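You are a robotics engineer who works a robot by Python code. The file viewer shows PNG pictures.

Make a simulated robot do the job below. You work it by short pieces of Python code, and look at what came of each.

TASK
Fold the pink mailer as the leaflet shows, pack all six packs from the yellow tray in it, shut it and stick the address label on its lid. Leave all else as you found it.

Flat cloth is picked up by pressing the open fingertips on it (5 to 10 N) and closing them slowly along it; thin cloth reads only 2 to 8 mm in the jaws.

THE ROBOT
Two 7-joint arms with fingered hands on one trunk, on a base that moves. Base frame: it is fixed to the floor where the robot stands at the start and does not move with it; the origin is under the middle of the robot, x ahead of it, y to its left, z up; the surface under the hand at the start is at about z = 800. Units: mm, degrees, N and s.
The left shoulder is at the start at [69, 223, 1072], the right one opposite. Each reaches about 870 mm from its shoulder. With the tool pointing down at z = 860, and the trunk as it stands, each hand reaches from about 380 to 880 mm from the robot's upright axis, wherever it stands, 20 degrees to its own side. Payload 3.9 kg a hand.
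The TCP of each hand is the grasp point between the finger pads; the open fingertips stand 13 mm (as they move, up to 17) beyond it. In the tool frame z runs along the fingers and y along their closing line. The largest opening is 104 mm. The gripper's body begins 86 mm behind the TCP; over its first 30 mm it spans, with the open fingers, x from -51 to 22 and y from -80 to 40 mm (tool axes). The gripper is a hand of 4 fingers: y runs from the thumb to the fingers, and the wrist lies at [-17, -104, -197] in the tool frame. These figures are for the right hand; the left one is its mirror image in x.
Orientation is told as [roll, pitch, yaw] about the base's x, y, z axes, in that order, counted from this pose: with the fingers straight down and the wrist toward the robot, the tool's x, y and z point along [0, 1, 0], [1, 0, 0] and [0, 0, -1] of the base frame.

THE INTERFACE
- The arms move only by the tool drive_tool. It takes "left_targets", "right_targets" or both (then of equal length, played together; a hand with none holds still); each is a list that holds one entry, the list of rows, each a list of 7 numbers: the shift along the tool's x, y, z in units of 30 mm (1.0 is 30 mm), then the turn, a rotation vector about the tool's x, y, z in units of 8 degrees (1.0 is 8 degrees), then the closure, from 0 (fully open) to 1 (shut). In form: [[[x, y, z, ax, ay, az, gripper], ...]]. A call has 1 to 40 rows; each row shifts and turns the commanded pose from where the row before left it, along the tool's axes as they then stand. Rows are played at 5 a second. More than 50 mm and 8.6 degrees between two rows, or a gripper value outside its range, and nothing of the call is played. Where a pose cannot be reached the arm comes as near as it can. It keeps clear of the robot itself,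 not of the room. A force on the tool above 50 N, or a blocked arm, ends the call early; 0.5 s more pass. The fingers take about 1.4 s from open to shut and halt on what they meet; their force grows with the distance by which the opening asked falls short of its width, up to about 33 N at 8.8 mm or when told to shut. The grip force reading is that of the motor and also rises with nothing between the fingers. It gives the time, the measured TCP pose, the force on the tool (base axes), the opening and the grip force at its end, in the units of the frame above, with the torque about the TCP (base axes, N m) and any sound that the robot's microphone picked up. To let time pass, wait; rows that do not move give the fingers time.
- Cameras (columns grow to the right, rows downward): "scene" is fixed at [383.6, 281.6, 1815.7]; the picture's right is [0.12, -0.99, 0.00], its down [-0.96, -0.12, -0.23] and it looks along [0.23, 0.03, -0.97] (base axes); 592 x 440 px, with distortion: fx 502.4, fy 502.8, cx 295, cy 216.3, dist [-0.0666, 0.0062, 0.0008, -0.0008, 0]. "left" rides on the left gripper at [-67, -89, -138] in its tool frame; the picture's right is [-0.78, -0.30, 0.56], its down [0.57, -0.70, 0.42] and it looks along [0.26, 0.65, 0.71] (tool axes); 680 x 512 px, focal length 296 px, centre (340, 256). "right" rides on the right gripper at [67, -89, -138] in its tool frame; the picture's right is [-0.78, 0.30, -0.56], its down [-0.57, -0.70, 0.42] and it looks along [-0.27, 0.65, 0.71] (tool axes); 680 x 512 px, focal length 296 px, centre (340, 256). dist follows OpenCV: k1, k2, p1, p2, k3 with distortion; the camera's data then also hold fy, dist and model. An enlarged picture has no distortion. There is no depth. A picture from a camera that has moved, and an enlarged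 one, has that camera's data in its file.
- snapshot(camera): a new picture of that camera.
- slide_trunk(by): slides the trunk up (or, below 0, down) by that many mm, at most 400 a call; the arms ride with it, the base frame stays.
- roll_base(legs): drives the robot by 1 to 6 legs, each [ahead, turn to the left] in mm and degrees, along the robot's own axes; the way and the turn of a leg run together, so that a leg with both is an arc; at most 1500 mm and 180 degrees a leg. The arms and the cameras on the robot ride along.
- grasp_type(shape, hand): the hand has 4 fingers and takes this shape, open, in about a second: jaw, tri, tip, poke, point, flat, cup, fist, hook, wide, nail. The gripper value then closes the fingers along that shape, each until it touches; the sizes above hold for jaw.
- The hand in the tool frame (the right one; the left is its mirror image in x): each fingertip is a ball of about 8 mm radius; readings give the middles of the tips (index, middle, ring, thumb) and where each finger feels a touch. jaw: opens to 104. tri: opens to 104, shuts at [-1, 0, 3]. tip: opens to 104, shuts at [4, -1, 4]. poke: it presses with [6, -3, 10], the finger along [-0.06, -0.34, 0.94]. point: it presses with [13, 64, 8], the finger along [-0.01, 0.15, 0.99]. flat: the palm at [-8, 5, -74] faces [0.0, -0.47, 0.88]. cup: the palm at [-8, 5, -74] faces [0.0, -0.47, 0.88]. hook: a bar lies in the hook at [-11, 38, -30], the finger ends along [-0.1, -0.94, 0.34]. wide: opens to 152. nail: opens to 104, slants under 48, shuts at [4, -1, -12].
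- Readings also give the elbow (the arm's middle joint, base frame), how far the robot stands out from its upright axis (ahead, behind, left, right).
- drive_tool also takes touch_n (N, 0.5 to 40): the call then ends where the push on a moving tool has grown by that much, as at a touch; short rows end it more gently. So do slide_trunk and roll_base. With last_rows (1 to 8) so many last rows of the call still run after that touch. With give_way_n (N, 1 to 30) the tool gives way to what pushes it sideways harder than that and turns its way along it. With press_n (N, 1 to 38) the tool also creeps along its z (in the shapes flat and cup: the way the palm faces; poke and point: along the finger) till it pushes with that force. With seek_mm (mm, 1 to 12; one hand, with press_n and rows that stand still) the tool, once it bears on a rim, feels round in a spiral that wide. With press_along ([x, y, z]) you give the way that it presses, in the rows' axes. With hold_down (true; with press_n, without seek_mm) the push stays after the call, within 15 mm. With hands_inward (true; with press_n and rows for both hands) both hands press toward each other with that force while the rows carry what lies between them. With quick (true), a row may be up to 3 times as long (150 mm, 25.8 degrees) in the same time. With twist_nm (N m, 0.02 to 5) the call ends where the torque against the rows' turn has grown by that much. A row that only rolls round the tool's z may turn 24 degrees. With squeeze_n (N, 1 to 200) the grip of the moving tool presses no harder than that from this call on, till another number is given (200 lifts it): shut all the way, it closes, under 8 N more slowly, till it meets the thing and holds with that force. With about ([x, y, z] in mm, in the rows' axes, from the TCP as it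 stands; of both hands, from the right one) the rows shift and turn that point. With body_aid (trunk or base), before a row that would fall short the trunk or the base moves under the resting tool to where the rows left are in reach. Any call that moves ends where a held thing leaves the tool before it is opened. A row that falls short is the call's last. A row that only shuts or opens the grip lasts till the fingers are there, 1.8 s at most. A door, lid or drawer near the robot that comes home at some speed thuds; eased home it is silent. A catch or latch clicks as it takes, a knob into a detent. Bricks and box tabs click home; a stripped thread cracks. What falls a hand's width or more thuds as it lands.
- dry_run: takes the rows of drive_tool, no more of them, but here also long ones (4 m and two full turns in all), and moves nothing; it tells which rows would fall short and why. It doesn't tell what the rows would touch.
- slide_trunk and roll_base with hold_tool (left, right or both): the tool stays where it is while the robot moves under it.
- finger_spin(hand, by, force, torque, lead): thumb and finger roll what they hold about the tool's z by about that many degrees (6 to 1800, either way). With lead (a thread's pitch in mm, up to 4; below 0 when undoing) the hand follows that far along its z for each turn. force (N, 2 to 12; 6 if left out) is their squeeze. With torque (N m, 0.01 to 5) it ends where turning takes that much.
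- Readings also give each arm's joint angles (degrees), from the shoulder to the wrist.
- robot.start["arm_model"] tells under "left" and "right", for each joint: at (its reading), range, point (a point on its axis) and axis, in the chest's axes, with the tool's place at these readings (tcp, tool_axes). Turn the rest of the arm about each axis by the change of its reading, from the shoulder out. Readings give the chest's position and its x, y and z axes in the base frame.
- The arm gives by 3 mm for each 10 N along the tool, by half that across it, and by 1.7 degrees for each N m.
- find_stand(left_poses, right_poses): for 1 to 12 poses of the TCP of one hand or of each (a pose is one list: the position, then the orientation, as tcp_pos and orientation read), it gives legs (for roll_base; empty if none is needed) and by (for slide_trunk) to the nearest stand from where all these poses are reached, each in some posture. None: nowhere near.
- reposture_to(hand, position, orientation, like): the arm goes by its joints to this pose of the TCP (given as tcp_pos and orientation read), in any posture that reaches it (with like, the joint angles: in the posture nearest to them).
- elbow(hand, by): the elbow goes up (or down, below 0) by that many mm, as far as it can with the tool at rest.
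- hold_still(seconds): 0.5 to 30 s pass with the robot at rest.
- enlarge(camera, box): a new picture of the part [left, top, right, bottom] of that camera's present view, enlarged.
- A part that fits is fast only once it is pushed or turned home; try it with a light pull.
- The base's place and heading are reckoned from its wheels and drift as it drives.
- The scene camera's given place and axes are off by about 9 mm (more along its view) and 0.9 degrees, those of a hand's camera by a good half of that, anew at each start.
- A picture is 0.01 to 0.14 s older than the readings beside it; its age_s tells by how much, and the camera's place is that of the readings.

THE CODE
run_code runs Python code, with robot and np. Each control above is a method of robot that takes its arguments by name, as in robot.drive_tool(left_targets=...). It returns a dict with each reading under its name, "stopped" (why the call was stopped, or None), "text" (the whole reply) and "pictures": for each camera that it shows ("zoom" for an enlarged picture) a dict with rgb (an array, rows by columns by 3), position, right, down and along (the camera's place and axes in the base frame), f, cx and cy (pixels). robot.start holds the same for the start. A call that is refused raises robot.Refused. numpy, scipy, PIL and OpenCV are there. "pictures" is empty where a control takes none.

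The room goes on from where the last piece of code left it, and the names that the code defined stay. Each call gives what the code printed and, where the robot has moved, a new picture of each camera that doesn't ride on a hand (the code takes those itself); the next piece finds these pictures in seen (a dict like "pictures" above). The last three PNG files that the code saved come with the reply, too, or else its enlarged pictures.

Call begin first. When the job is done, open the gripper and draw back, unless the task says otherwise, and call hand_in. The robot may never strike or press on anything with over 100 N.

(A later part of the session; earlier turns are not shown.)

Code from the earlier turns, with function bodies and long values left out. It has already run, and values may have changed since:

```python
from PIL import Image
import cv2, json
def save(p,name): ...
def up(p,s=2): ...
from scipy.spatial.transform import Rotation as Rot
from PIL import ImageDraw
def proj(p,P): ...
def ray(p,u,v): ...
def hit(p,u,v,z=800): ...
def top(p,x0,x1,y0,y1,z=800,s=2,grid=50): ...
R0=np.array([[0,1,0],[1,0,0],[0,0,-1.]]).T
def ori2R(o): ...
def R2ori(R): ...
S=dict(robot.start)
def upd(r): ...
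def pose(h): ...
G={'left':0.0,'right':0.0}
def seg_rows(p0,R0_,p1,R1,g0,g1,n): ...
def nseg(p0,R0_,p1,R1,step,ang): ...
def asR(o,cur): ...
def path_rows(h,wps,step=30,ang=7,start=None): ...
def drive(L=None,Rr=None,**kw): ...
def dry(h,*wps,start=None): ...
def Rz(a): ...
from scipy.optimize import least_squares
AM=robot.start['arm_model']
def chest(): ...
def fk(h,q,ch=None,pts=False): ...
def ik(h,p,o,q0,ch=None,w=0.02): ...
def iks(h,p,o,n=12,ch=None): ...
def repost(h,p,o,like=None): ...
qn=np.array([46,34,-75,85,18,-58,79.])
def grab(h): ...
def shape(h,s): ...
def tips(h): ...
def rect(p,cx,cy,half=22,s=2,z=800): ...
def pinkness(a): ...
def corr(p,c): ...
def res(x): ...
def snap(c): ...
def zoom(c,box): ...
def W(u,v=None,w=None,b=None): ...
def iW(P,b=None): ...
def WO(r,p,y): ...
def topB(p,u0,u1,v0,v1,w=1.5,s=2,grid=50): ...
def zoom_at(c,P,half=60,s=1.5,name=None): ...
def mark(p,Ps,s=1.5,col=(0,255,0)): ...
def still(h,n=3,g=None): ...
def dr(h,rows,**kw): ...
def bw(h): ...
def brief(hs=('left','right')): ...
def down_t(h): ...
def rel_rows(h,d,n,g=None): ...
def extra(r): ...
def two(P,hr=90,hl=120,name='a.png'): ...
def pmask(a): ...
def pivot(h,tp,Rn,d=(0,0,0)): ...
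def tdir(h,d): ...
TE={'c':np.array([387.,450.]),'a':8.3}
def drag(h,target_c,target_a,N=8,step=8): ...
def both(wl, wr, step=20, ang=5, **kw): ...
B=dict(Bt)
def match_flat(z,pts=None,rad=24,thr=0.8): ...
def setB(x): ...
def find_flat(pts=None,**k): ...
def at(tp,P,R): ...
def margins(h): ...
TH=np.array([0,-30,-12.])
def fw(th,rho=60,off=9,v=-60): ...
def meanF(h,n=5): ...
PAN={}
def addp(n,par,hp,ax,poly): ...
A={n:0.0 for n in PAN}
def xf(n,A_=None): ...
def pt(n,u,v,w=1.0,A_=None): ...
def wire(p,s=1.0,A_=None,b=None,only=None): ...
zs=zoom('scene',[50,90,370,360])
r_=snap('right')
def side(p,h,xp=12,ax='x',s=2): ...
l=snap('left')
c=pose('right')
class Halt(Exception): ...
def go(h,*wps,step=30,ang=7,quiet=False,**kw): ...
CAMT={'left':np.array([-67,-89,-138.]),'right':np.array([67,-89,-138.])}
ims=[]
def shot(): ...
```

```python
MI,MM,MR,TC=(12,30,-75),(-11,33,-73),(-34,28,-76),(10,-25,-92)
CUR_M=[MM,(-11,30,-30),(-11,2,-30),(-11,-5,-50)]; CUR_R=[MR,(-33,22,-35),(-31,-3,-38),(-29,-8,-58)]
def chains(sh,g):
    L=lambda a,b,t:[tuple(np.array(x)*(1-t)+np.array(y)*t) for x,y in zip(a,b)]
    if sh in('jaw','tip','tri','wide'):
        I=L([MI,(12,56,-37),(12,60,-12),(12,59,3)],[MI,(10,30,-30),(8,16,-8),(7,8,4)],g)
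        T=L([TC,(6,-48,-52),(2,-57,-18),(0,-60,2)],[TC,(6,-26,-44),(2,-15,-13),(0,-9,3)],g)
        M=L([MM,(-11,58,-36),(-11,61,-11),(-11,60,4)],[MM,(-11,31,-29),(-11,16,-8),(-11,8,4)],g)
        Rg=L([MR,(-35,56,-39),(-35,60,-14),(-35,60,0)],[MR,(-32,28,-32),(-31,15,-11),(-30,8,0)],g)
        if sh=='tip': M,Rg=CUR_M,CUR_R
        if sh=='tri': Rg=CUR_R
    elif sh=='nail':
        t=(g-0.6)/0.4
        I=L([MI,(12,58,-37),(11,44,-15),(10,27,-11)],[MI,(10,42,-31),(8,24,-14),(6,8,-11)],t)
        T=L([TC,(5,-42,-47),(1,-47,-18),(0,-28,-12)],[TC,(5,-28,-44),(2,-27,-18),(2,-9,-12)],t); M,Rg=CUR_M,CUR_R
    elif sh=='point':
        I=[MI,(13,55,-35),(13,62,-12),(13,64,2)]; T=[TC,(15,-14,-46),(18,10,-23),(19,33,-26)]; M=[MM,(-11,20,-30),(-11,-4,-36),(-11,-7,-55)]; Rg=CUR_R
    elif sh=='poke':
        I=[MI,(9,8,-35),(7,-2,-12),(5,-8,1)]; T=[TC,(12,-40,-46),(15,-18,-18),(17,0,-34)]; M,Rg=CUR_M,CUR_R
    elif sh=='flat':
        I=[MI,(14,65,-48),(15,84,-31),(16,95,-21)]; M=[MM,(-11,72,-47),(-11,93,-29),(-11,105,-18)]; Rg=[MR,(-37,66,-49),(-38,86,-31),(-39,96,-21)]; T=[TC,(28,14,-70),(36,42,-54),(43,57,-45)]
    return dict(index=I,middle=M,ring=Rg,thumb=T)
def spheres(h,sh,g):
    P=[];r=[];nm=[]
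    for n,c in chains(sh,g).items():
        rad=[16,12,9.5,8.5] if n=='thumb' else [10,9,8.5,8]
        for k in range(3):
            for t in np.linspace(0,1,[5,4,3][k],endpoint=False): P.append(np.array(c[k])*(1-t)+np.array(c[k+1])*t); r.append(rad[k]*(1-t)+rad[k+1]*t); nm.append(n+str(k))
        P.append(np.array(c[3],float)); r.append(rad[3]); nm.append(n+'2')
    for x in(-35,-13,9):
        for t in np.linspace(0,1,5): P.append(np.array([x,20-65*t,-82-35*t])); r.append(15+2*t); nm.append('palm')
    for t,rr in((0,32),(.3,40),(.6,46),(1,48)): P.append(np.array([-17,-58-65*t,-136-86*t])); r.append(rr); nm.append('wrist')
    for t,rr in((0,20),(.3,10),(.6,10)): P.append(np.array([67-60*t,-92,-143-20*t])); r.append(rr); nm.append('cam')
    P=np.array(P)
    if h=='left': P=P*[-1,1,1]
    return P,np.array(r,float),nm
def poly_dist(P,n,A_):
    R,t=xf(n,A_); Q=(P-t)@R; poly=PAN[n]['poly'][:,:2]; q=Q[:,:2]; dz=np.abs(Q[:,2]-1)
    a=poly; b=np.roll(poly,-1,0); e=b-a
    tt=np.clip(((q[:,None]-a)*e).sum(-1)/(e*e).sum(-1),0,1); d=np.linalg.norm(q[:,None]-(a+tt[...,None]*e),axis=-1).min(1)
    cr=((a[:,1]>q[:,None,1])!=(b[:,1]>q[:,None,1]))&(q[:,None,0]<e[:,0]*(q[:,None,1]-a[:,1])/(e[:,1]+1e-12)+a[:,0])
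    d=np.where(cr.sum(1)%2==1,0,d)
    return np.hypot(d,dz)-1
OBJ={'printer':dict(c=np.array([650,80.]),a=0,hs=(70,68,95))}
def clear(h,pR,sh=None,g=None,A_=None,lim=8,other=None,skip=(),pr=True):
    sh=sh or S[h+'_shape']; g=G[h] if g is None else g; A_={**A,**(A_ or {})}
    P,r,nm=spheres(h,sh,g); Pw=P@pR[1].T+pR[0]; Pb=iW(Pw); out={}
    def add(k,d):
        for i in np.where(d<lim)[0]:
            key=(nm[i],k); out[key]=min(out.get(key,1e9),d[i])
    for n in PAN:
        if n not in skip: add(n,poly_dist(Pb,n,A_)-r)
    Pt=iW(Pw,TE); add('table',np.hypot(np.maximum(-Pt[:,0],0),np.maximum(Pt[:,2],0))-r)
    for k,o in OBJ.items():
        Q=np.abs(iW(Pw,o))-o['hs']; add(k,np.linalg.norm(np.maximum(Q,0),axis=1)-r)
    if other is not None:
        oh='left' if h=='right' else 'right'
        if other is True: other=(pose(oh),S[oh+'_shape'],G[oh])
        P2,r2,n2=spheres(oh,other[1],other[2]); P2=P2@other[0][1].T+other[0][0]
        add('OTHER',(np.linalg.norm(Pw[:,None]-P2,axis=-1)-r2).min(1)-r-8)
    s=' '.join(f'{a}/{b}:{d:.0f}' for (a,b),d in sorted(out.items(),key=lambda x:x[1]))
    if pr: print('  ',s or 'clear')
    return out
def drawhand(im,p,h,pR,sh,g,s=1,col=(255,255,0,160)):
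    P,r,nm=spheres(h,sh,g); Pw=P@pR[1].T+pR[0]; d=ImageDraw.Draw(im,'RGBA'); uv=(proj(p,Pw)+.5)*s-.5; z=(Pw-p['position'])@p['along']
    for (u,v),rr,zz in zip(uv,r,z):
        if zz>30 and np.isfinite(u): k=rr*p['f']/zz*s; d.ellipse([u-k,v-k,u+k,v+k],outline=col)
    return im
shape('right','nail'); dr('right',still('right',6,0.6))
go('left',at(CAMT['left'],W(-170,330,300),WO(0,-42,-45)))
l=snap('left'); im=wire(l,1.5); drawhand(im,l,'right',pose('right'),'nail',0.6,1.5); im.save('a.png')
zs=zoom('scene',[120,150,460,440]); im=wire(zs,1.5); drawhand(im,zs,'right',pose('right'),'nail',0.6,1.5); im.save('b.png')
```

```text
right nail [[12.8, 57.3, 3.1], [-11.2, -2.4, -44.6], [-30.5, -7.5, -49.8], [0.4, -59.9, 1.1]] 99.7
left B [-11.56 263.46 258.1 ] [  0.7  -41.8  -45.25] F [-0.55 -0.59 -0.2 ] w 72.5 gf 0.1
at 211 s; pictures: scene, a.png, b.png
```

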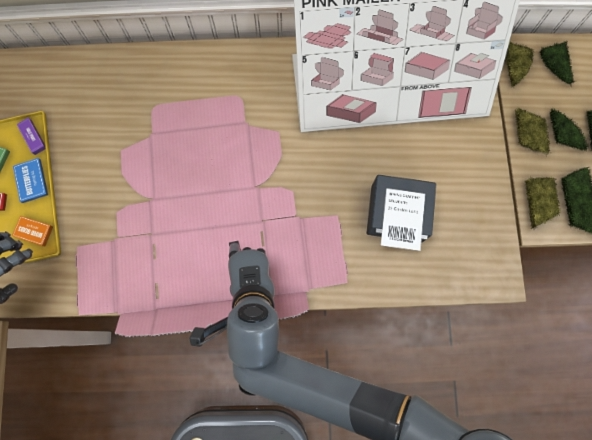

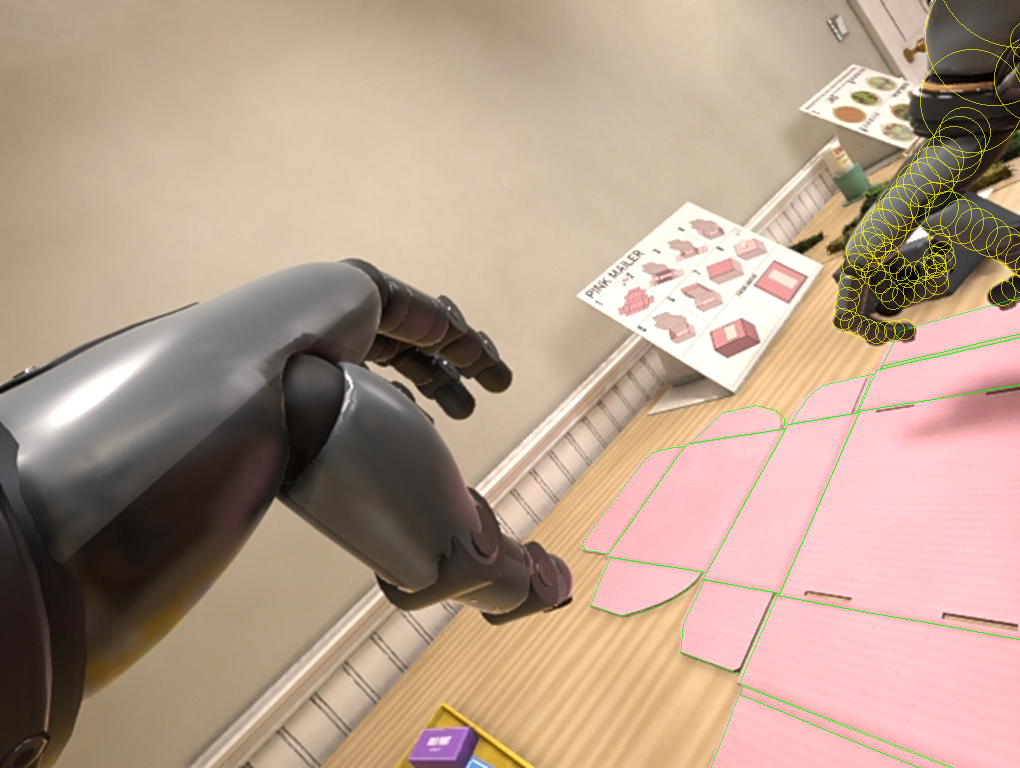

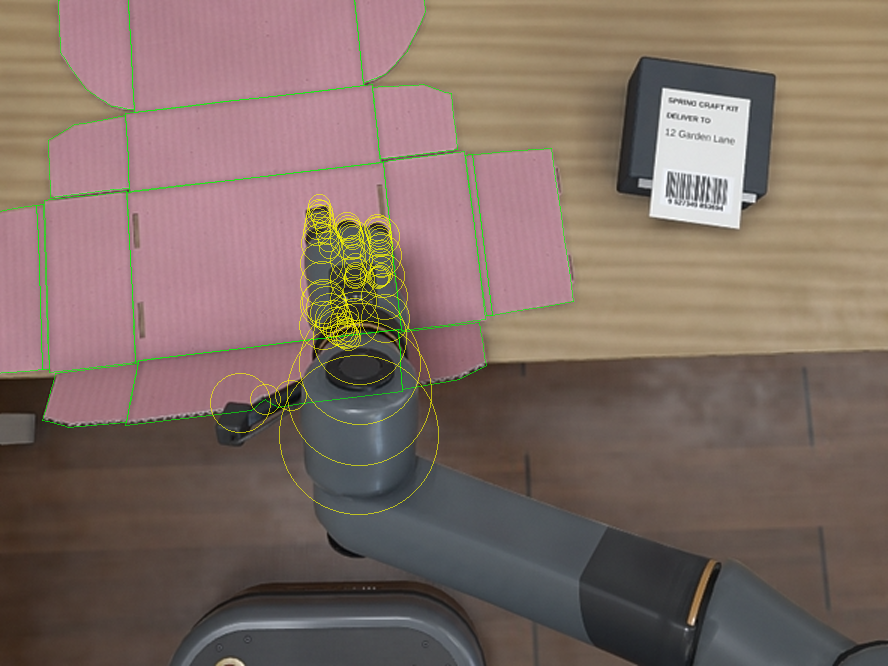

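```python
def LO(yaw,pitch=0,roll=0):
    # yaw about vertical (box frame), then pitch about the hand's own lateral axis, roll about its forward axis
    return Rz(B['a']+yaw)@Rot.from_euler('y',pitch,degrees=True).as_matrix()@Rot.from_euler('x',roll,degrees=True).as_matrix()@R0
def mir(h,t): return np.array(t,float)*([-1,1,1] if h=='left' else [1,1,1])
PT=np.array([13,64,2.]); FM=np.array([-11,105,-18.]); PK=np.array([5,-8,1.])
def chk(h,poses,fwd=0,upz=0,q0=None,lab=None):
    c,C=chest(); ch=(c+C[:,0]*fwd+[0,0,upz],C); q=np.array(S[h+'_joint angles'] if q0 is None else q0,float); lo,hi=np.array(AM[h]['range']).T
    for i,(p,R) in enumerate(poses):
        q,e=ik(h,p,R,q,ch); print('  ',lab[i] if lab else i,q.round().astype(int),'err %.1f'%e,'margin %.0f'%np.minimum(q-lo,hi-q).min(),'elbow',fk(h,q,ch,True)[2][3].round().astype(int))
    return q
def bk(th,u=195,v=-135,off=9,yaw=70,pitch=-50):
    P=pt('K',u,v,1-off,{**A,'K':th}); return at(PT,W(P),LO(yaw,pitch))
hold=at(mir('left',FM),W(5,10,10),LO(-40,-5))
ths=[10,30,60,90,110,125]
for th in ths:
    print(th,end=''); clear('right',bk(th),'point',0,{'K':th},other=(hold,'flat',0)); clear('left',hold,'flat',0,{'K':th},skip=('base',))
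chk('right',[bk(t) for t in ths],100,-50,qn,ths)
see=[at(mir('left',FM),W(pt('F',-135,0,10,{**A,'F':t})),LO(-75,0)) for t in(42,15)]
chk('left',see+[hold],100,-50,qn)
for s_,t in zip(see,(42,15)): clear('left',s_,'flat',0,{'F':t})
```

```text
10   wrist/printer:-48 wrist/table:-35 cam/table:-20 thumb0/table:-14 thumb1/table:-12 palm/table:-11 thumb2/table:-10 middle1/table:-9 ring1/table:-9 index2/wR:-9 middle2/table:-8 ring2/table:-8 index1/wR:-8 cam/printer:-3 middle0/table:-2 ring0/table:1 index2/table:5
   middle2/table:2 index2/table:4 ring2/table:4
30   wrist/printer:-48 index2/wR:-9 index1/wR:-7 cam/printer:-5 wrist/table:5 cam/table:6
   middle2/table:2 index2/table:4 ring2/table:4
60   wrist/printer:-43 cam/printer:-11 index1/wR:-9 index2/wR:-8 index0/wR:6
   middle2/table:2 index2/table:4 ring2/table:4
90   wrist/printer:-23 index1/wR:-9 index2/wR:-5 index0/wR:-3 thumb2/wR:8
   middle2/table:2 index2/table:4 ring2/table:4
110   wrist/printer:-18 index0/wR:-7 index1/wR:-6 index2/wR:-2 thumb2/wR:6
   middle2/table:2 index2/table:4 ring2/table:4
125   index0/wR:-2 index1/wR:-1 index2/wR:-0 wrist/printer:2 thumb2/wR:3
   middle2/table:2 index2/table:4 ring2/table:4
   10 [  57   23 -145   21   79   73   38] err 65.1 margin 2 elbow [ 336  157 1065]
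   30 [  59   24 -147   21   79   78   41] err 44.3 margin 0 elbow [ 342  152 1074]
   60 [  60   26 -146   20   75   87   44] err 6.8 margin 1 elbow [ 345  142 1082]
   90 [  62   52 -116   60   43   72   34] err 0.1 margin 31 elbow [ 340   44 1152]
   110 [ 45  60 -89  69  21  65  39] err 0.0 margin 50 elbow [ 291   -4 1124]
   125 [ 33  60 -73  71   9  63  43] err 0.0 margin 52 elbow [ 255  -19 1096]
   0 [ 45  76 -94 138  25 -29  29] err 0.0 margin 6 elbow [ 131  898 1177]
   1 [ 43  74 -97 136  17 -28  33] err 0.0 margin 8 elbow [ 129  895 1162]
   2 [ 14  52 -67 122  -1 -47  53] err 0.0 margin 22 elbow [  78  843 1036]
   middle2/F:-0 index2/F:3 middle1/F:8
   middle2/F:0 index2/F:6
at 211 s; pictures: none, as the robot has not moved
```

```python
FI=np.array([16,95,-21.])
def touchdown(h,pR,sh,g,panel,A_,dirB,parts=None,start=40):
    # shift the hand along dirB (box frame) from 'start' mm back until it touches the panel
    P,r,nm=spheres(h,sh,g); m=np.array([parts is None or any(k in n for k in parts) for n in nm]); P,r=P[m],r[m]
    A_={**A,**A_}; Pb=iW(P@pR[1].T+pR[0]); d=np.asarray(dirB,float)
    for s in np.arange(-start,start,0.5):
        if (poly_dist(Pb+d*s,panel,A_)-r).min()<=0: break
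    return pR[0]+Rz(B['a'])@d*s,pR[1]
def bk(th,u=215,v=148,yaw=-65,pitch=-10,roll=0):
    A_={**A,'K':th}; pR=at(mir('left',FI),W(pt('K',u,v,-9,A_)),LO(yaw,pitch,roll))
    n=xf('K',A_)[0][:,2]
    return touchdown('left',pR,'flat',0,'wL',A_,n,['index2','index1','middle2','middle1'],25)
hold=at(FM,W(10,-5,10),LO(30,-3))
ths=[15,30,60,90,110,125]
for yaw in(-65,-85):
  for th in ths:
    print(th,end=''); clear('left',bk(th,yaw=yaw),'flat',0,{'K':th},other=(hold,'flat',0))
  chk('left',[bk(t,yaw=yaw) for t in ths],100,-50,qn,ths)
clear('right',hold,'flat',0,{'K':125},skip=('base',),lim=25)
see=[at(FM,W(pt('F',-135,0,10,{**A,'F':t})),LO(65,0)) for t in(42,15)]
chk('right',see+[hold],100,-50,qn);chk('right',see+[hold],50,-0,qn)
```

```text
15   index1/wL:-0 middle2/table:1 index2/table:2 ring2/table:2 middle1/wL:5 index0/wL:8
30   index1/wL:-0 index0/wL:4 thumb2/wL:8
60   index1/wL:-0 index0/wL:4 thumb2/wL:8
90   index1/wL:-0 index0/wL:5 index2/wL:6
110   index1/wL:-0 index2/wL:2 index0/wL:6
125   index2/wL:-1 index1/wL:0 thumb2/wL:7 index0/wL:7
   15 [ 44  41 -43  52 106 -51 -70] err 0.0 margin 50 elbow [ 224  799 1084]
   30 [ 37  42 -32  63  93 -56 -61] err 0.0 margin 59 elbow [ 201  809 1069]
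   60 [ 27  50 -24  87  87 -59 -46] err 0.0 margin 56 elbow [ 148  843 1067]
   90 [ 14  60 -19 109  88 -55 -36] err 0.0 margin 35 elbow [  79  877 1084]
   110 [  2  63 -13 120  85 -53 -33] err 0.0 margin 24 elbow [  29  883 1087]
   125 [ -7  63 -10 126  82 -51 -33] err 0.0 margin 18 elbow [  -5  879 1084]
15   index1/wL:-0 middle2/table:2 middle1/wL:3 index2/table:3 ring2/table:3 middle0/wL:5 index0/wL:7
30   index1/wL:-0 index0/wL:7
60   index1/wL:-0 index2/wL:5 index0/wL:8
90   index1/wL:-0 index2/wL:0
110   index2/wL:-0 index1/wL:2
125   index2/wL:-1 index1/wL:5 thumb2/wL:6
   15 [  64   30 -147   18   42   63   55] err 33.5 margin 0 elbow [ 277  748 1108]
   30 [  66   32 -147   17   40   69   58] err 18.5 margin 0 elbow [ 281  752 1122]
   60 [ 66  54 -99  45 -13  62  71] err 0.0 margin 43 elbow [ 246  827 1176]
   90 [ 51  71 -74  74 -35  56  85] err 0.0 margin 59 elbow [ 167  884 1183]
   110 [ 41  77 -65  86 -40  52  87] err 0.0 margin 58 elbow [ 125  901 1183]
   125 [ 35  80 -63  92 -40  48  86] err 0.0 margin 52 elbow [ 103  907 1185]
   middle2/table:2 index2/table:4 ring2/table:5 thumb0/F:13 middle1/table:16 index1/table:17 ring1/table:18 thumb1/F:19
   0 [ 24  78 -70 140  44 -34   4] err 0.0 margin 4 elbow [ 205  -73 1154]
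   1 [ 44  80 -98 137  23 -22  25] err 0.0 margin 7 elbow [ 240  -64 1189]
   2 [ 22  55 -72 122   4 -46  55] err 0.0 margin 22 elbow [ 220  -15 1058]
   0 [ 22  66 -63 125  53 -36  -9] err 0.0 margin 19 elbow [ 163  -54 1149]
   1 [ 11  60 -56 124  50 -40 -15] err 0.0 margin 20 elbow [ 127  -50 1116]
   2 [ 12  39 -57 106  11 -43  32] err 0.0 margin 38 elbow [ 135   28 1044]
at 211 s; pictures: none, as the robot has not moved
```

```python
both([(W(0,330,200),LO(-50,-10),0)],[(W(-130,-130,150),LO(45,0),0)])
shape('left','flat'); shape('right','flat')
r=upd(robot.roll_base(legs=[[60,0]])); print(S['robot x, y, heading'],r['stopped'])
lp=at(mir('left',FI),W(200,235,70),LO(-62,-8))
repost('left',lp[0]+[0,0,60],lp[1],ik('left',lp[0]+[0,0,60],lp[1],[37,42,-32,63,93,-56,-61])[0])
def sw(t,off=10): return at(FM,W(pt('F',-133,0,off,{**A,'F':t})),LO(60,0))
p,R=sw(42,25); go('right',(p+[0,0,60],R),(p,R)); margins('right')
go('right',sw(42),sw(32),sw(22),sw(14),step=6)
Image.fromarray(np.hstack([snap('left')['rgb'],snap('right')['rgb']])).save('c.png')
```

```text
left B [ -1.03 331.58 200.2 ] [ -0.4   -9.9  -49.75] F [-0.21 -0.46 -0.6 ] w 93.0 gf 0.0
right B [-129.26 -129.33  152.2 ] [ 0.4   0.1  44.65] F [-0.1   0.44 -0.6 ] w 95.9 gf 0.1
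left flat [[-15.8, 93.5, -21.4], [10.8, 102.9, -17.2], [38.9, 90.8, -17.3], [-46.6, 52.0, -45.8]] 0.2
right flat [[16.6, 92.5, -20.6], [-11.1, 103.2, -15.8], [-37.5, 92.1, -17.6], [49.4, 51.1, -44.8]] 0.0
[-54.7, 386.4, 7.8] None
left B [170.08 323.05  95.  ] [  0.1   -8.   -61.95] F [ 0.   -0.41  0.4 ] w 0.2 gf 0.1
[41.1, 41.3, -19.1, 52.4, 87.6, -66.9, -65.4] [173.4, 802.7, 1135.2]
right B [-165.24  -85.46   37.4 ] [-0.1   0.1  60.05] F [0.53 0.49 1.  ] w 0.0 gf 0.0
right [ 46.   72.  -94.3 126.1  30.3 -22.4  25.5] margin 17.900000000000006
right B [-191.17  -85.53    7.2 ] [ 0.   -0.5  59.95] F [1.43 0.38 1.3 ] w 0.0 gf 0.0
at 224 s; pictures: scene, c.png
```

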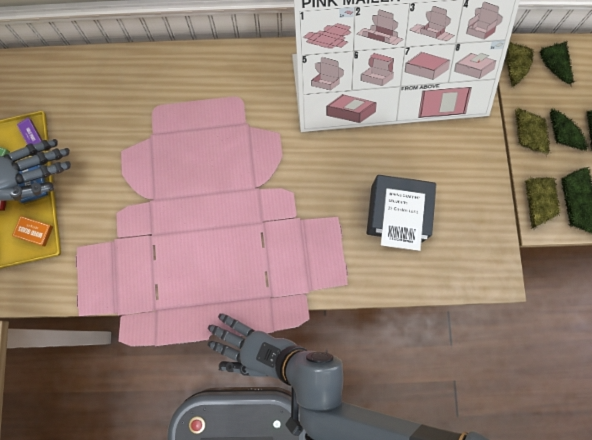

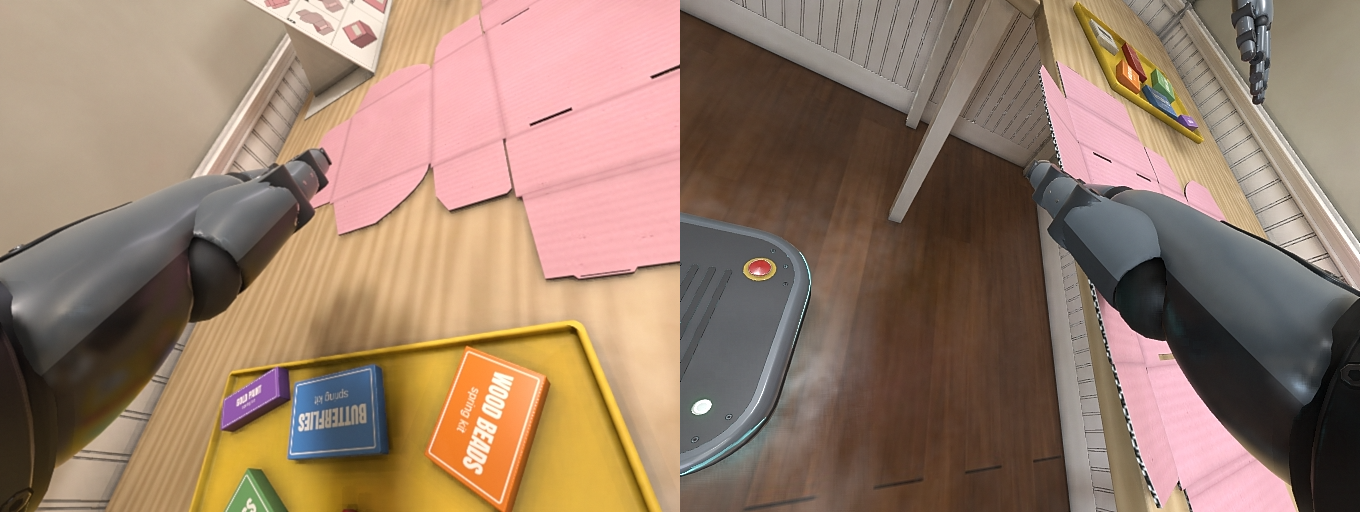

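```python
print(meanF('right'))
z=zoom_at('left',W(150,170,0),130); wire(z).save('a.png')
go('right',sw(25),sw(42),sw(42,40),step=10)
go('right',(W(-170,-170,140),LO(40,0)))
find_flat()
def pickfit(pics,names,pose_=False):
    # pics: list of (picture, panel, (u,v), (px,py))
    x0=[A[n] for n in names]+([0,0,0.] if pose_ else [])
    def f(x):
        A_={**A,**dict(zip(names,x))}; b={'c':W(x[-3],x[-2],0)[:2],'a':B['a']+x[-1]} if pose_ else B
        return np.concatenate([proj(p,W(pt(n,uv[0],uv[1],1,A_),b=b))-px for p,n,uv,px in pics])
    s=least_squares(f,x0); print(dict(zip(names,s.x.round(1))),s.x[len(names):],'res',s.fun.round(1))
    A.update(dict(zip(names,[float(v) for v in s.x])))
    if pose_: setB(s.x[-3:])
zs=zoom('scene',[100,240,330,380]); wire(zs,1.5).save('b.png')
```

```text
[0.61 0.49 1.9 ]
right B [-153.29  -84.51   49.1 ] [-0.1   0.   60.05] F [ 0.05 -0.22 -0.7 ] w 0.0 gf 0.0
right B [-170.57 -170.97  142.4 ] [ 0.    0.   39.75] F [-0.22  0.36  0.1 ] w 0.0 gf 0.1
n 20 shift [-3.21 -0.26  0.05] med 0.22
{'c': array([480.86, 457.26]), 'a': 13.503077055759746}
at 228 s; pictures: scene, a.png, b.png
```

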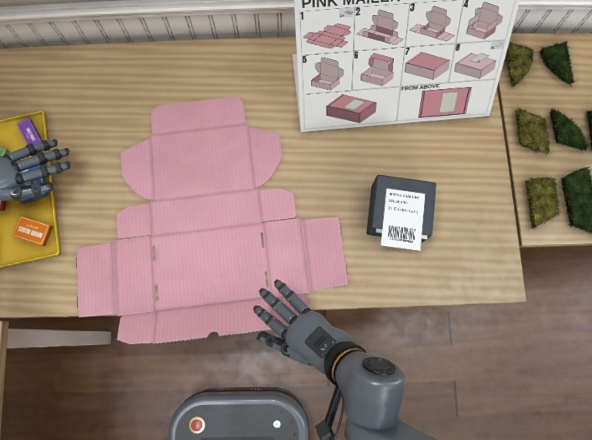

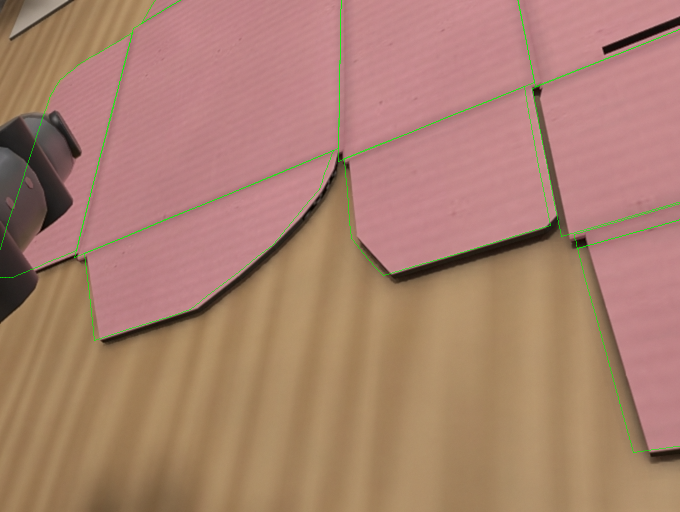

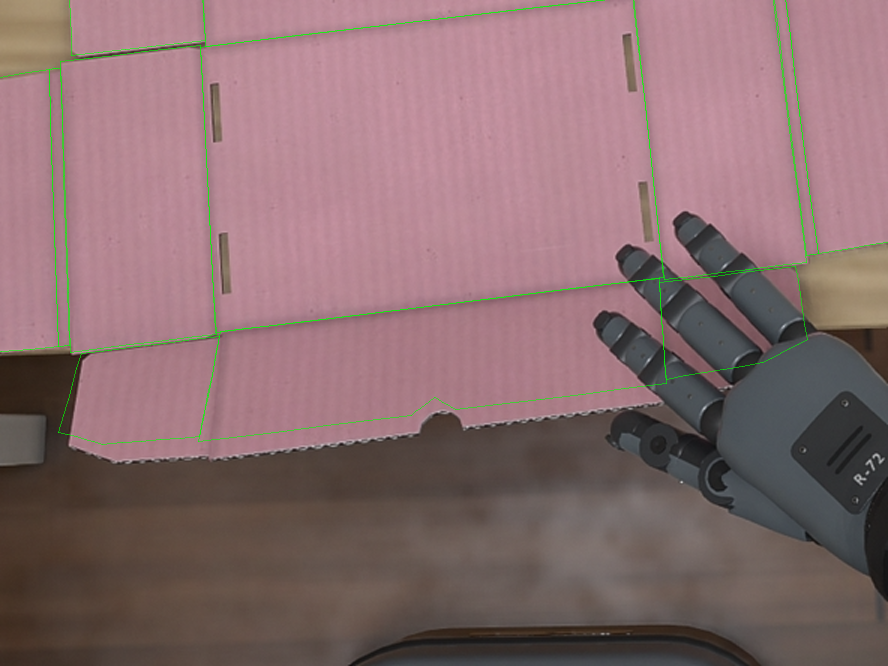

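```python
pickfit([(zs,'F',(-152,115),np.array([208,457])/1.5),(zs,'F',(-152,-11),np.array([465,428])/1.5)],['F'])
PAN['base']['hp']=np.array([76.5,0,1.])
def xf(n,A_=None):
    A_=A_ or A; p=PAN[n]
    R,t=(np.eye(3),np.zeros(3)) if p['par'] is None else xf(p['par'],A_)
    Ri=Rot.from_rotvec(p['ax']*np.radians(A_[n])).as_matrix()
    return R@Ri,R@(p['hp']-Ri@p['hp'])+t
holdK=(W(105,45,14),LO(-88,0))
def up_base(ph,dF=0,v=-60):
    A_={**A,'base':ph,'K':ph,'F':A['F']+dF}
    return at(TH,W(pt('F',-133,v,-9,A_)),LO(0,-45+0.45*(ph+A_['F']))),A_
seq=[(0,-12),(0,0),(5,8),(20,10),(40,10),(55,10),(65,10)]
for ph,dF in seq:
    pR,A_=up_base(ph,dF); print(ph,end=''); clear('right',pR,'nail',0.6,A_,other=(holdK,'jaw',0.3),lim=15); clear('left',holdK,'jaw',0.3,A_,skip=('K',),lim=12)
chk('right',[up_base(*s)[0] for s in seq]); chk('left',[holdK])
```

```text
{'F': np.float64(30.8)} [] res [-1.2  1.6 -2.9 -0.1]
0   thumb2/F:-1 thumb1/F:0 thumb0/F:10
   middle2/table:2 index2/table:3 thumb2/table:3 ring2/table:6 ring2/lid:8
0   thumb2/F:-1 thumb1/F:2 thumb0/F:10
   middle2/table:2 index2/table:3 thumb2/table:3 ring2/table:6 ring2/lid:8
5   thumb2/F:-1 thumb1/F:5 thumb0/F:11
   middle2/table:2 index2/table:3 thumb2/table:3 ring2/table:6 ring2/lid:8
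20   thumb2/F:-1 thumb1/F:8 ring2/F:12 thumb0/F:14 middle2/F:15
   middle2/table:2 index2/table:3 thumb2/table:3 ring2/table:6 ring2/lid:8
40   thumb2/F:-1 ring2/F:9 middle2/F:11 thumb1/F:12 ring1/F:15
   middle2/table:2 index2/table:3 thumb2/table:3 ring2/table:6 ring2/lid:8
55   thumb2/F:-1 ring2/F:7 middle2/F:9 ring1/F:13
   middle2/table:2 index2/table:3 thumb2/table:3 ring2/table:6 ring2/lid:8
65   thumb2/F:-1 ring2/F:7 middle2/F:8 ring1/F:12
   cam/eFL:-4 middle2/table:2 index2/table:3 thumb2/table:3 cam/F:5 ring2/table:6 cam/oL:8 ring2/lid:8
   0 [ -4  37 -59  99 -73 -48 109] err 0.0 margin 45 elbow [  57   24 1027]
   1 [ -8  34 -54 104 -64 -44  95] err 0.0 margin 40 elbow [  36   35 1020]
   2 [ -7  33 -53 111 -48 -48  79] err 0.0 margin 33 elbow [  43   38 1019]
   3 [ -4  28 -47 119 -27 -59  56] err 0.0 margin 25 elbow [  57   65 1006]
   4 [ 10  23 -42 119  -7 -77  46] err 0.0 margin 25 elbow [ 131   96 1008]
   5 [ 28  30 -44 114  12 -83  52] err 0.0 margin 30 elbow [ 218   88 1055]
   6 [ 41  36 -50 107  27 -82  57] err 0.0 margin 33 elbow [ 271   81 1110]
   0 [ 51  21 -49  51  85 -59 -62] err 0.0 margin 44 elbow [ 232  696 1121]
at 228 s; pictures: none, as the robot has not moved
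```

```python
go('left',(W(140,200,150),LO(-70,0)))
shape('left','jaw'); shape('right','nail')
go('left',(W(108,45,60),LO(-96,0),0.3),(W(108,45,19),None)); margins('left')
r=dr('left',still('left',10),press_n=22,hold_down=True); bw('left'); print(iW(tips('left')))
pR,_=up_base(0,-12)
go('right',(pR[0]+Rz(13)@[-60,0,90],pR[1],0.6),(pR[0]+Rz(13)@[-55,0,5],pR[1])); go('right',pR,step=15)
go('right',*[up_base(*s)[0] for s in [(0,0),(5,8),(15,10),(30,10)]],step=10); print(meanF('right'))
Image.fromarray(np.hstack([snap('left')['rgb'],snap('right')['rgb']])).save('c.png')
```

```text
left B [140.83 199.58 153.  ] [  0.1   0.3 -70. ] F [ 0.48  0.3  -0.5 ] w 0.2 gf 0.0
left jaw [[-12.0, 57.9, 2.8], [10.3, 61.2, 3.7], [35.1, 66.4, -2.2], [-8.1, -53.4, 2.9]] 99.0
right nail [[12.4, 58.2, 3.0], [-10.9, -3.9, -40.5], [-29.7, -8.0, -50.9], [9.6, -52.9, 4.0]] 95.2
left B [108.95  44.54  17.6 ] [ -0.2  -0.2 -96.2] F [-0.27  0.58  0.5 ] w 73.4 gf 0.1
left [ 55.1  12.8 -38.   36.9  80.7 -67.9 -77. ] margin 34.9
left B [108.16  42.98  14.2 ] [  0.3  -0.5 -96.3] F [-4.31  2.17 21.6 ] w 71.7 gf 4.2
[[ 92.64   2.5   10.41]
 [114.57  -1.12  11.53]
 [136.83  -3.55  14.55]
 [113.07  89.09  10.89]]
right B [-155.2   -58.43   21.4 ] [ -0.1 -36.6  -0. ] F [-1.87  0.76  1.8 ] w 40.5 gf 0.0
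right B [-100.65  -61.25   17.4 ] [ -0.1 -36.4  -0. ] F [-0.15  0.24  0.2 ] w 41.8 gf 0.1
right B [-54.97 -62.03 123.6 ] [  0.3 -13.2   0.2] F [-1.72 -0.31 -0.9 ] w 42.1 gf 0.0
[-1.03 -0.27 -0.81]
at 246 s; pictures: scene, c.png
```

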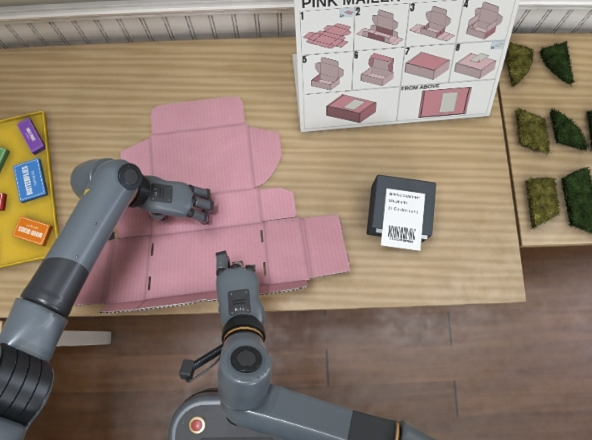

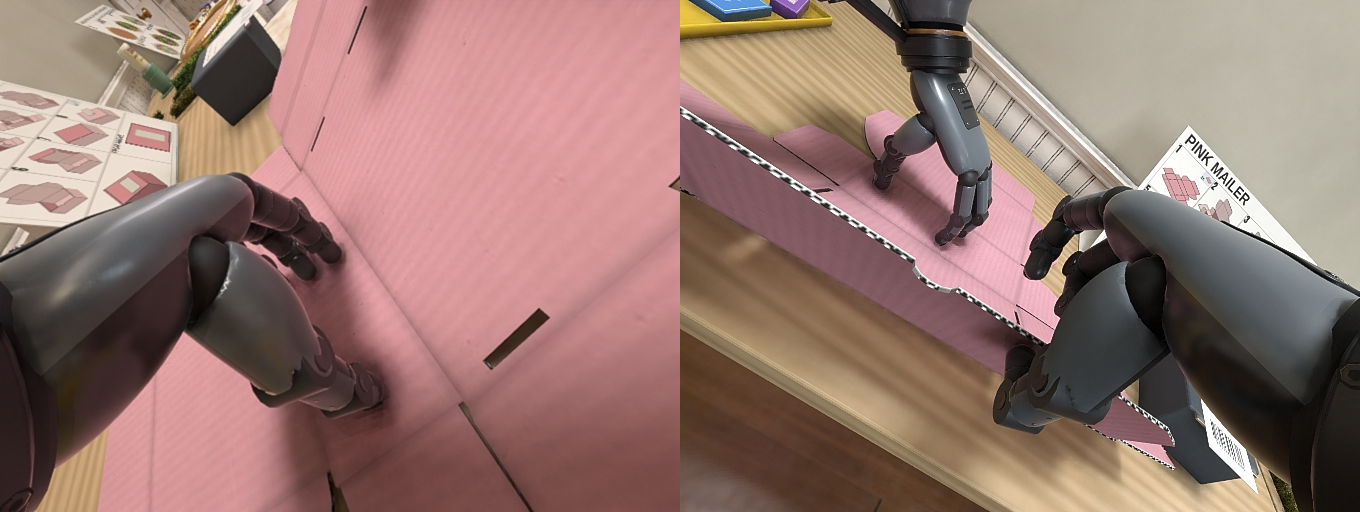

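```python
go('right',*[up_base(*s)[0] for s in [(40,12),(50,12),(60,14)]],step=10); print(meanF('right')); bw('left')
c=np.hstack([snap('left')['rgb'],snap('right')['rgb']]); Image.fromarray(c).save('a.png')
go('right',*[up_base(*s)[0] for s in [(50,10),(40,5),(30,0),(22,-5)]],step=10); print(meanF('right'))
c=np.hstack([snap('left')['rgb'],snap('right')['rgb']]); Image.fromarray(c).save('b.png')
```

```text
right B [ 37.83 -59.74 176.7 ] [-0.1  2.6 -0.2] F [-1.37  0.74  0.9 ] w 42.1 gf 0.0
[-1.69  0.56  0.64]
left B [109.76  43.21  14.3 ] [  0.2  -0.5 -96.3] F [-1.37  1.15 22.7 ] w 71.8 gf 0.3
right B [-79.47 -59.55  93.1 ] [ -0.1 -23.5  -0.1] F [0.02 0.1  0.2 ] w 41.5 gf 0.1
[ 0.11  0.17 -0.16]
at 256 s; pictures: scene, a.png, b.png
```

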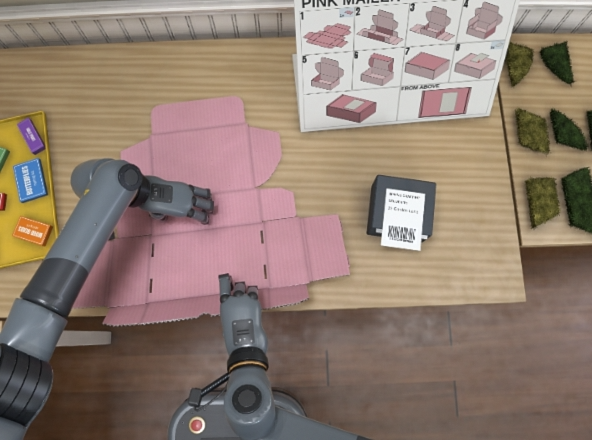

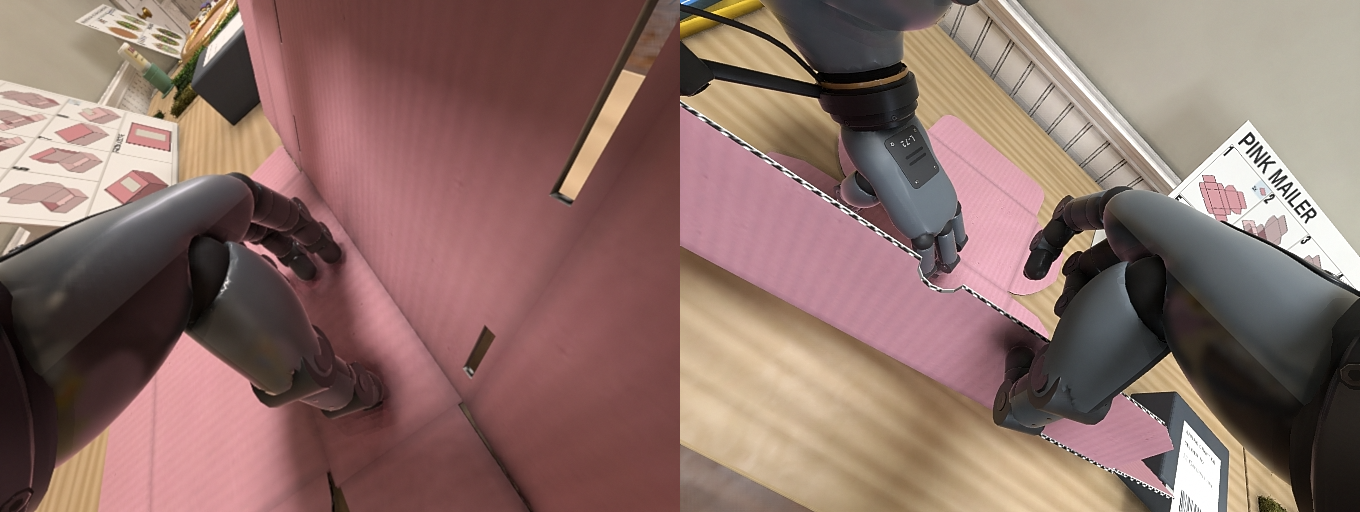

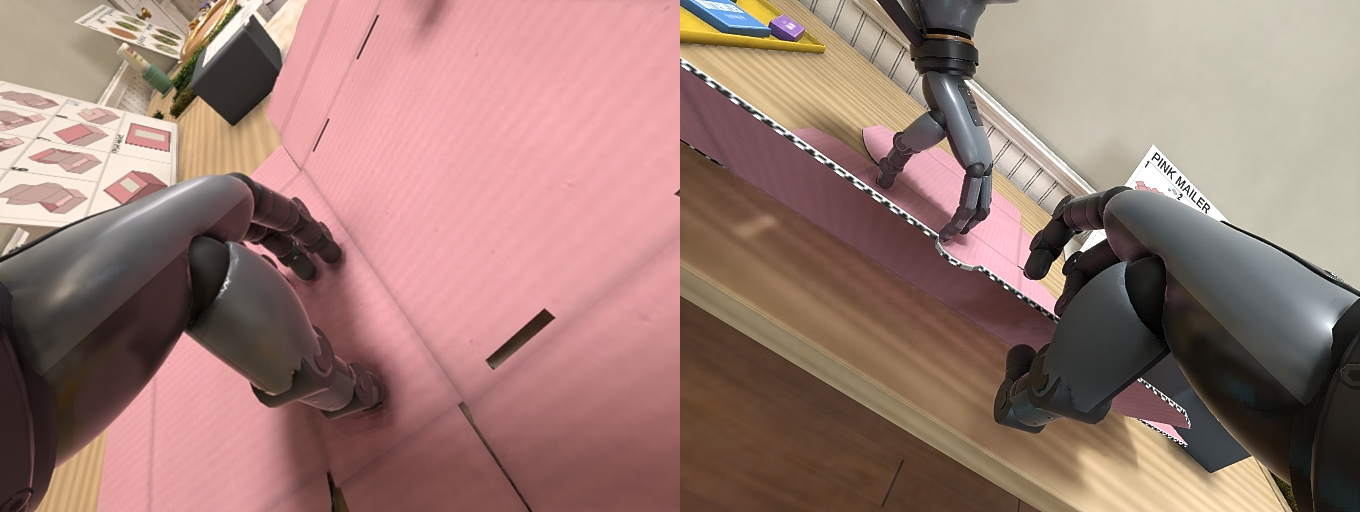

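```python
p,R=pose('right'); go('right',(p+Rz(13)@[-25,0,15],None),(p+Rz(13)@[-60,0,90],None))
r=dr('left',rel_rows('left',[0,0,10],3,g=0.25)); 
go('left',(W(115,60,120),None,0))
go('left',(W(150,300,150),LO(-65,-5)))
shape('left','flat'); shape('right','flat')
go('right',at(FM,W(-20,-40,170),LO(30,0)))
A.update(base=24,K=24)
zs=zoom('scene',[50,80,370,360]); wire(zs,1.5).save('a.png'); wire(snap('left'),1.5).save('b.png')
```

```text
right B [-138.61  -57.89  183.9 ] [ -0.1 -23.5  -0.1] F [ 0.68  0.25 -0.2 ] w 41.5 gf 0.0
left B [113.89  57.85 118.3 ] [ -0.3   0.1 -96. ] F [ 0.51 -0.02 -0.7 ] w 95.5 gf 0.1
left B [149.48 299.42 150.3 ] [ -0.1  -5.3 -65.1] F [-0.17  0.14 -0.1 ] w 95.5 gf 0.2
left flat [[-15.8, 92.8, -20.9], [11.3, 100.7, -15.6], [37.7, 91.6, -18.2], [-48.0, 52.9, -46.2]] 0.0
right flat [[16.2, 92.3, -21.0], [-11.1, 99.2, -12.9], [-38.1, 93.5, -19.8], [47.0, 52.2, -45.6]] 96.1
right B [-119.32  -85.04  154.4 ] [-0.1 -0.1 30.1] F [0.11 0.9  0.2 ] w 0.0 gf 0.0
at 267 s; pictures: scene, a.png, b.png
```

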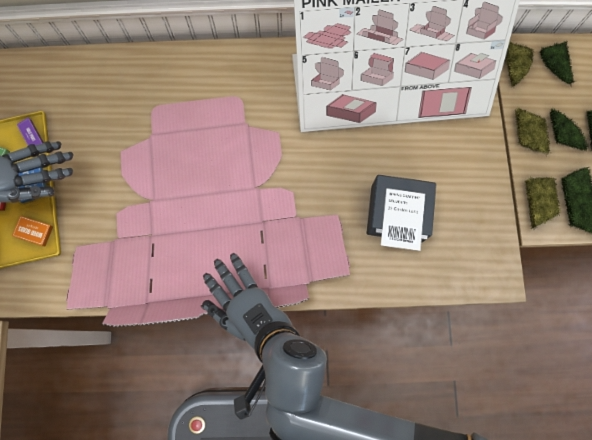

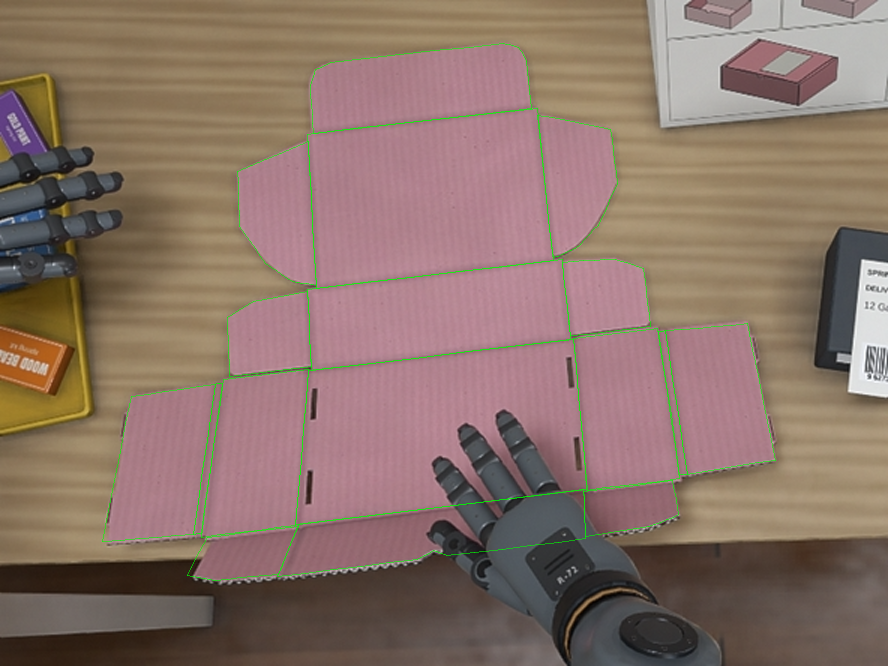

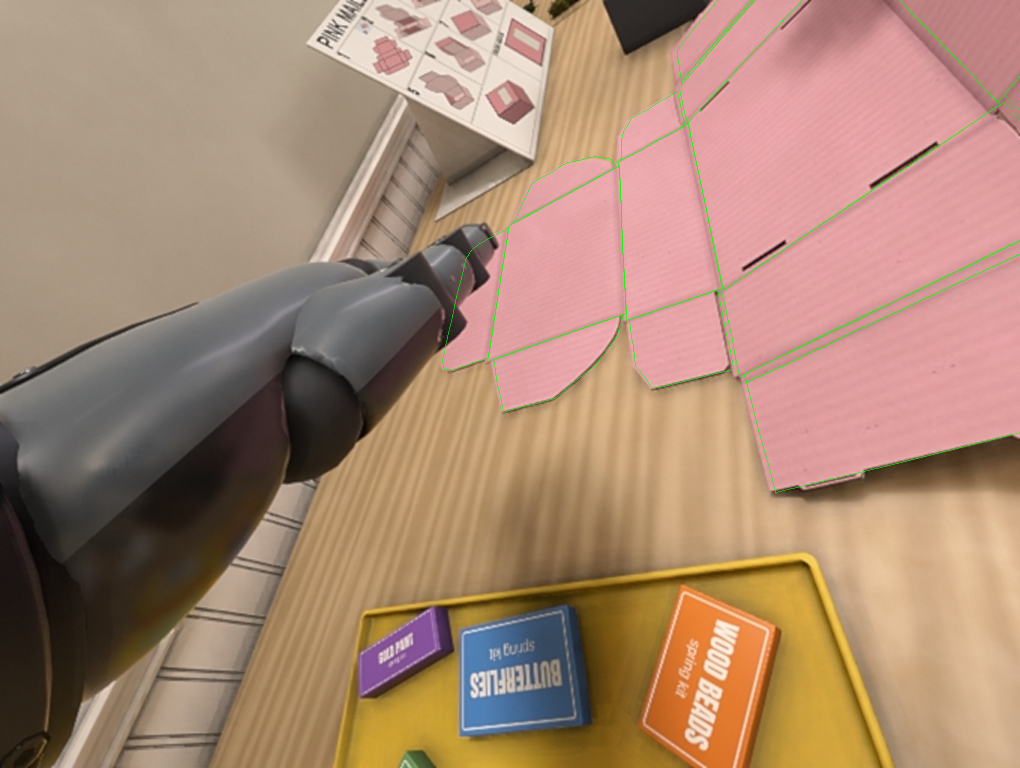

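```python
def ph_(ph,off,pitch): return at(FM,W(pt('base',5,-5,off,{**A,'base':ph})),LO(30,pitch))
for s_ in[(24,10,14),(12,10,8),(0,10,-2)]: clear('right',ph_(*s_),'flat',0,{'base':s_[0]},lim=12)
go('right',ph_(24,40,14)); go('right',ph_(24,12,14),ph_(12,10,8),ph_(0,13,-2),step=8)
r=dr('right',still('right',10),press_n=18,press_along=down_t('right'),hold_down=True); bw('right'); print(S.get('right_touch'),iW(tips('right')))
A.update(base=0,K=22,lid=-4)
zs=zoom('scene',[50,80,370,360]); wire(zs,1.5).save('a.png'); l=snap('left'); wire(l,1.5).save('b.png')
```

```text
index2/base:-4 middle2/base:0 thumb0/F:7 ring2/base:8 index1/base:8 thumb1/F:9 thumb2/base:9 thumb2/F:11
   index2/base:-0 middle2/base:0 ring2/base:6
   middle2/base:0 middle2/table:2 index2/base:3 ring2/base:3 index2/table:5 ring2/table:5
right B [-69.67 -49.15  71.9 ] [ 0.1 14.  30.1] F [-0.14 -0.58  0.2 ] w 0.0 gf 0.0
right B [-91.02 -45.56  -6.9 ] [-0.3 -2.1 29.9] F [-0.39  0.51 -0.2 ] w 0.0 gf 0.0
right B [-88.37 -43.52 -25.6 ] [-0.8 -5.8 29.9] F [-0.01 -1.33 17.6 ] w 0.0 gf 0.1
[[15.8, 94.6, -18.3], [-10.9, 106.4, -15.9], [-39.0, 95.3, -17.6], None] [[-16.68  16.89   8.17]
 [  8.97  -0.7    7.21]
 [ 13.47 -29.58   7.54]
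 [-64.73  18.24  26.67]]
at 274 s; pictures: scene, a.png, b.png
```

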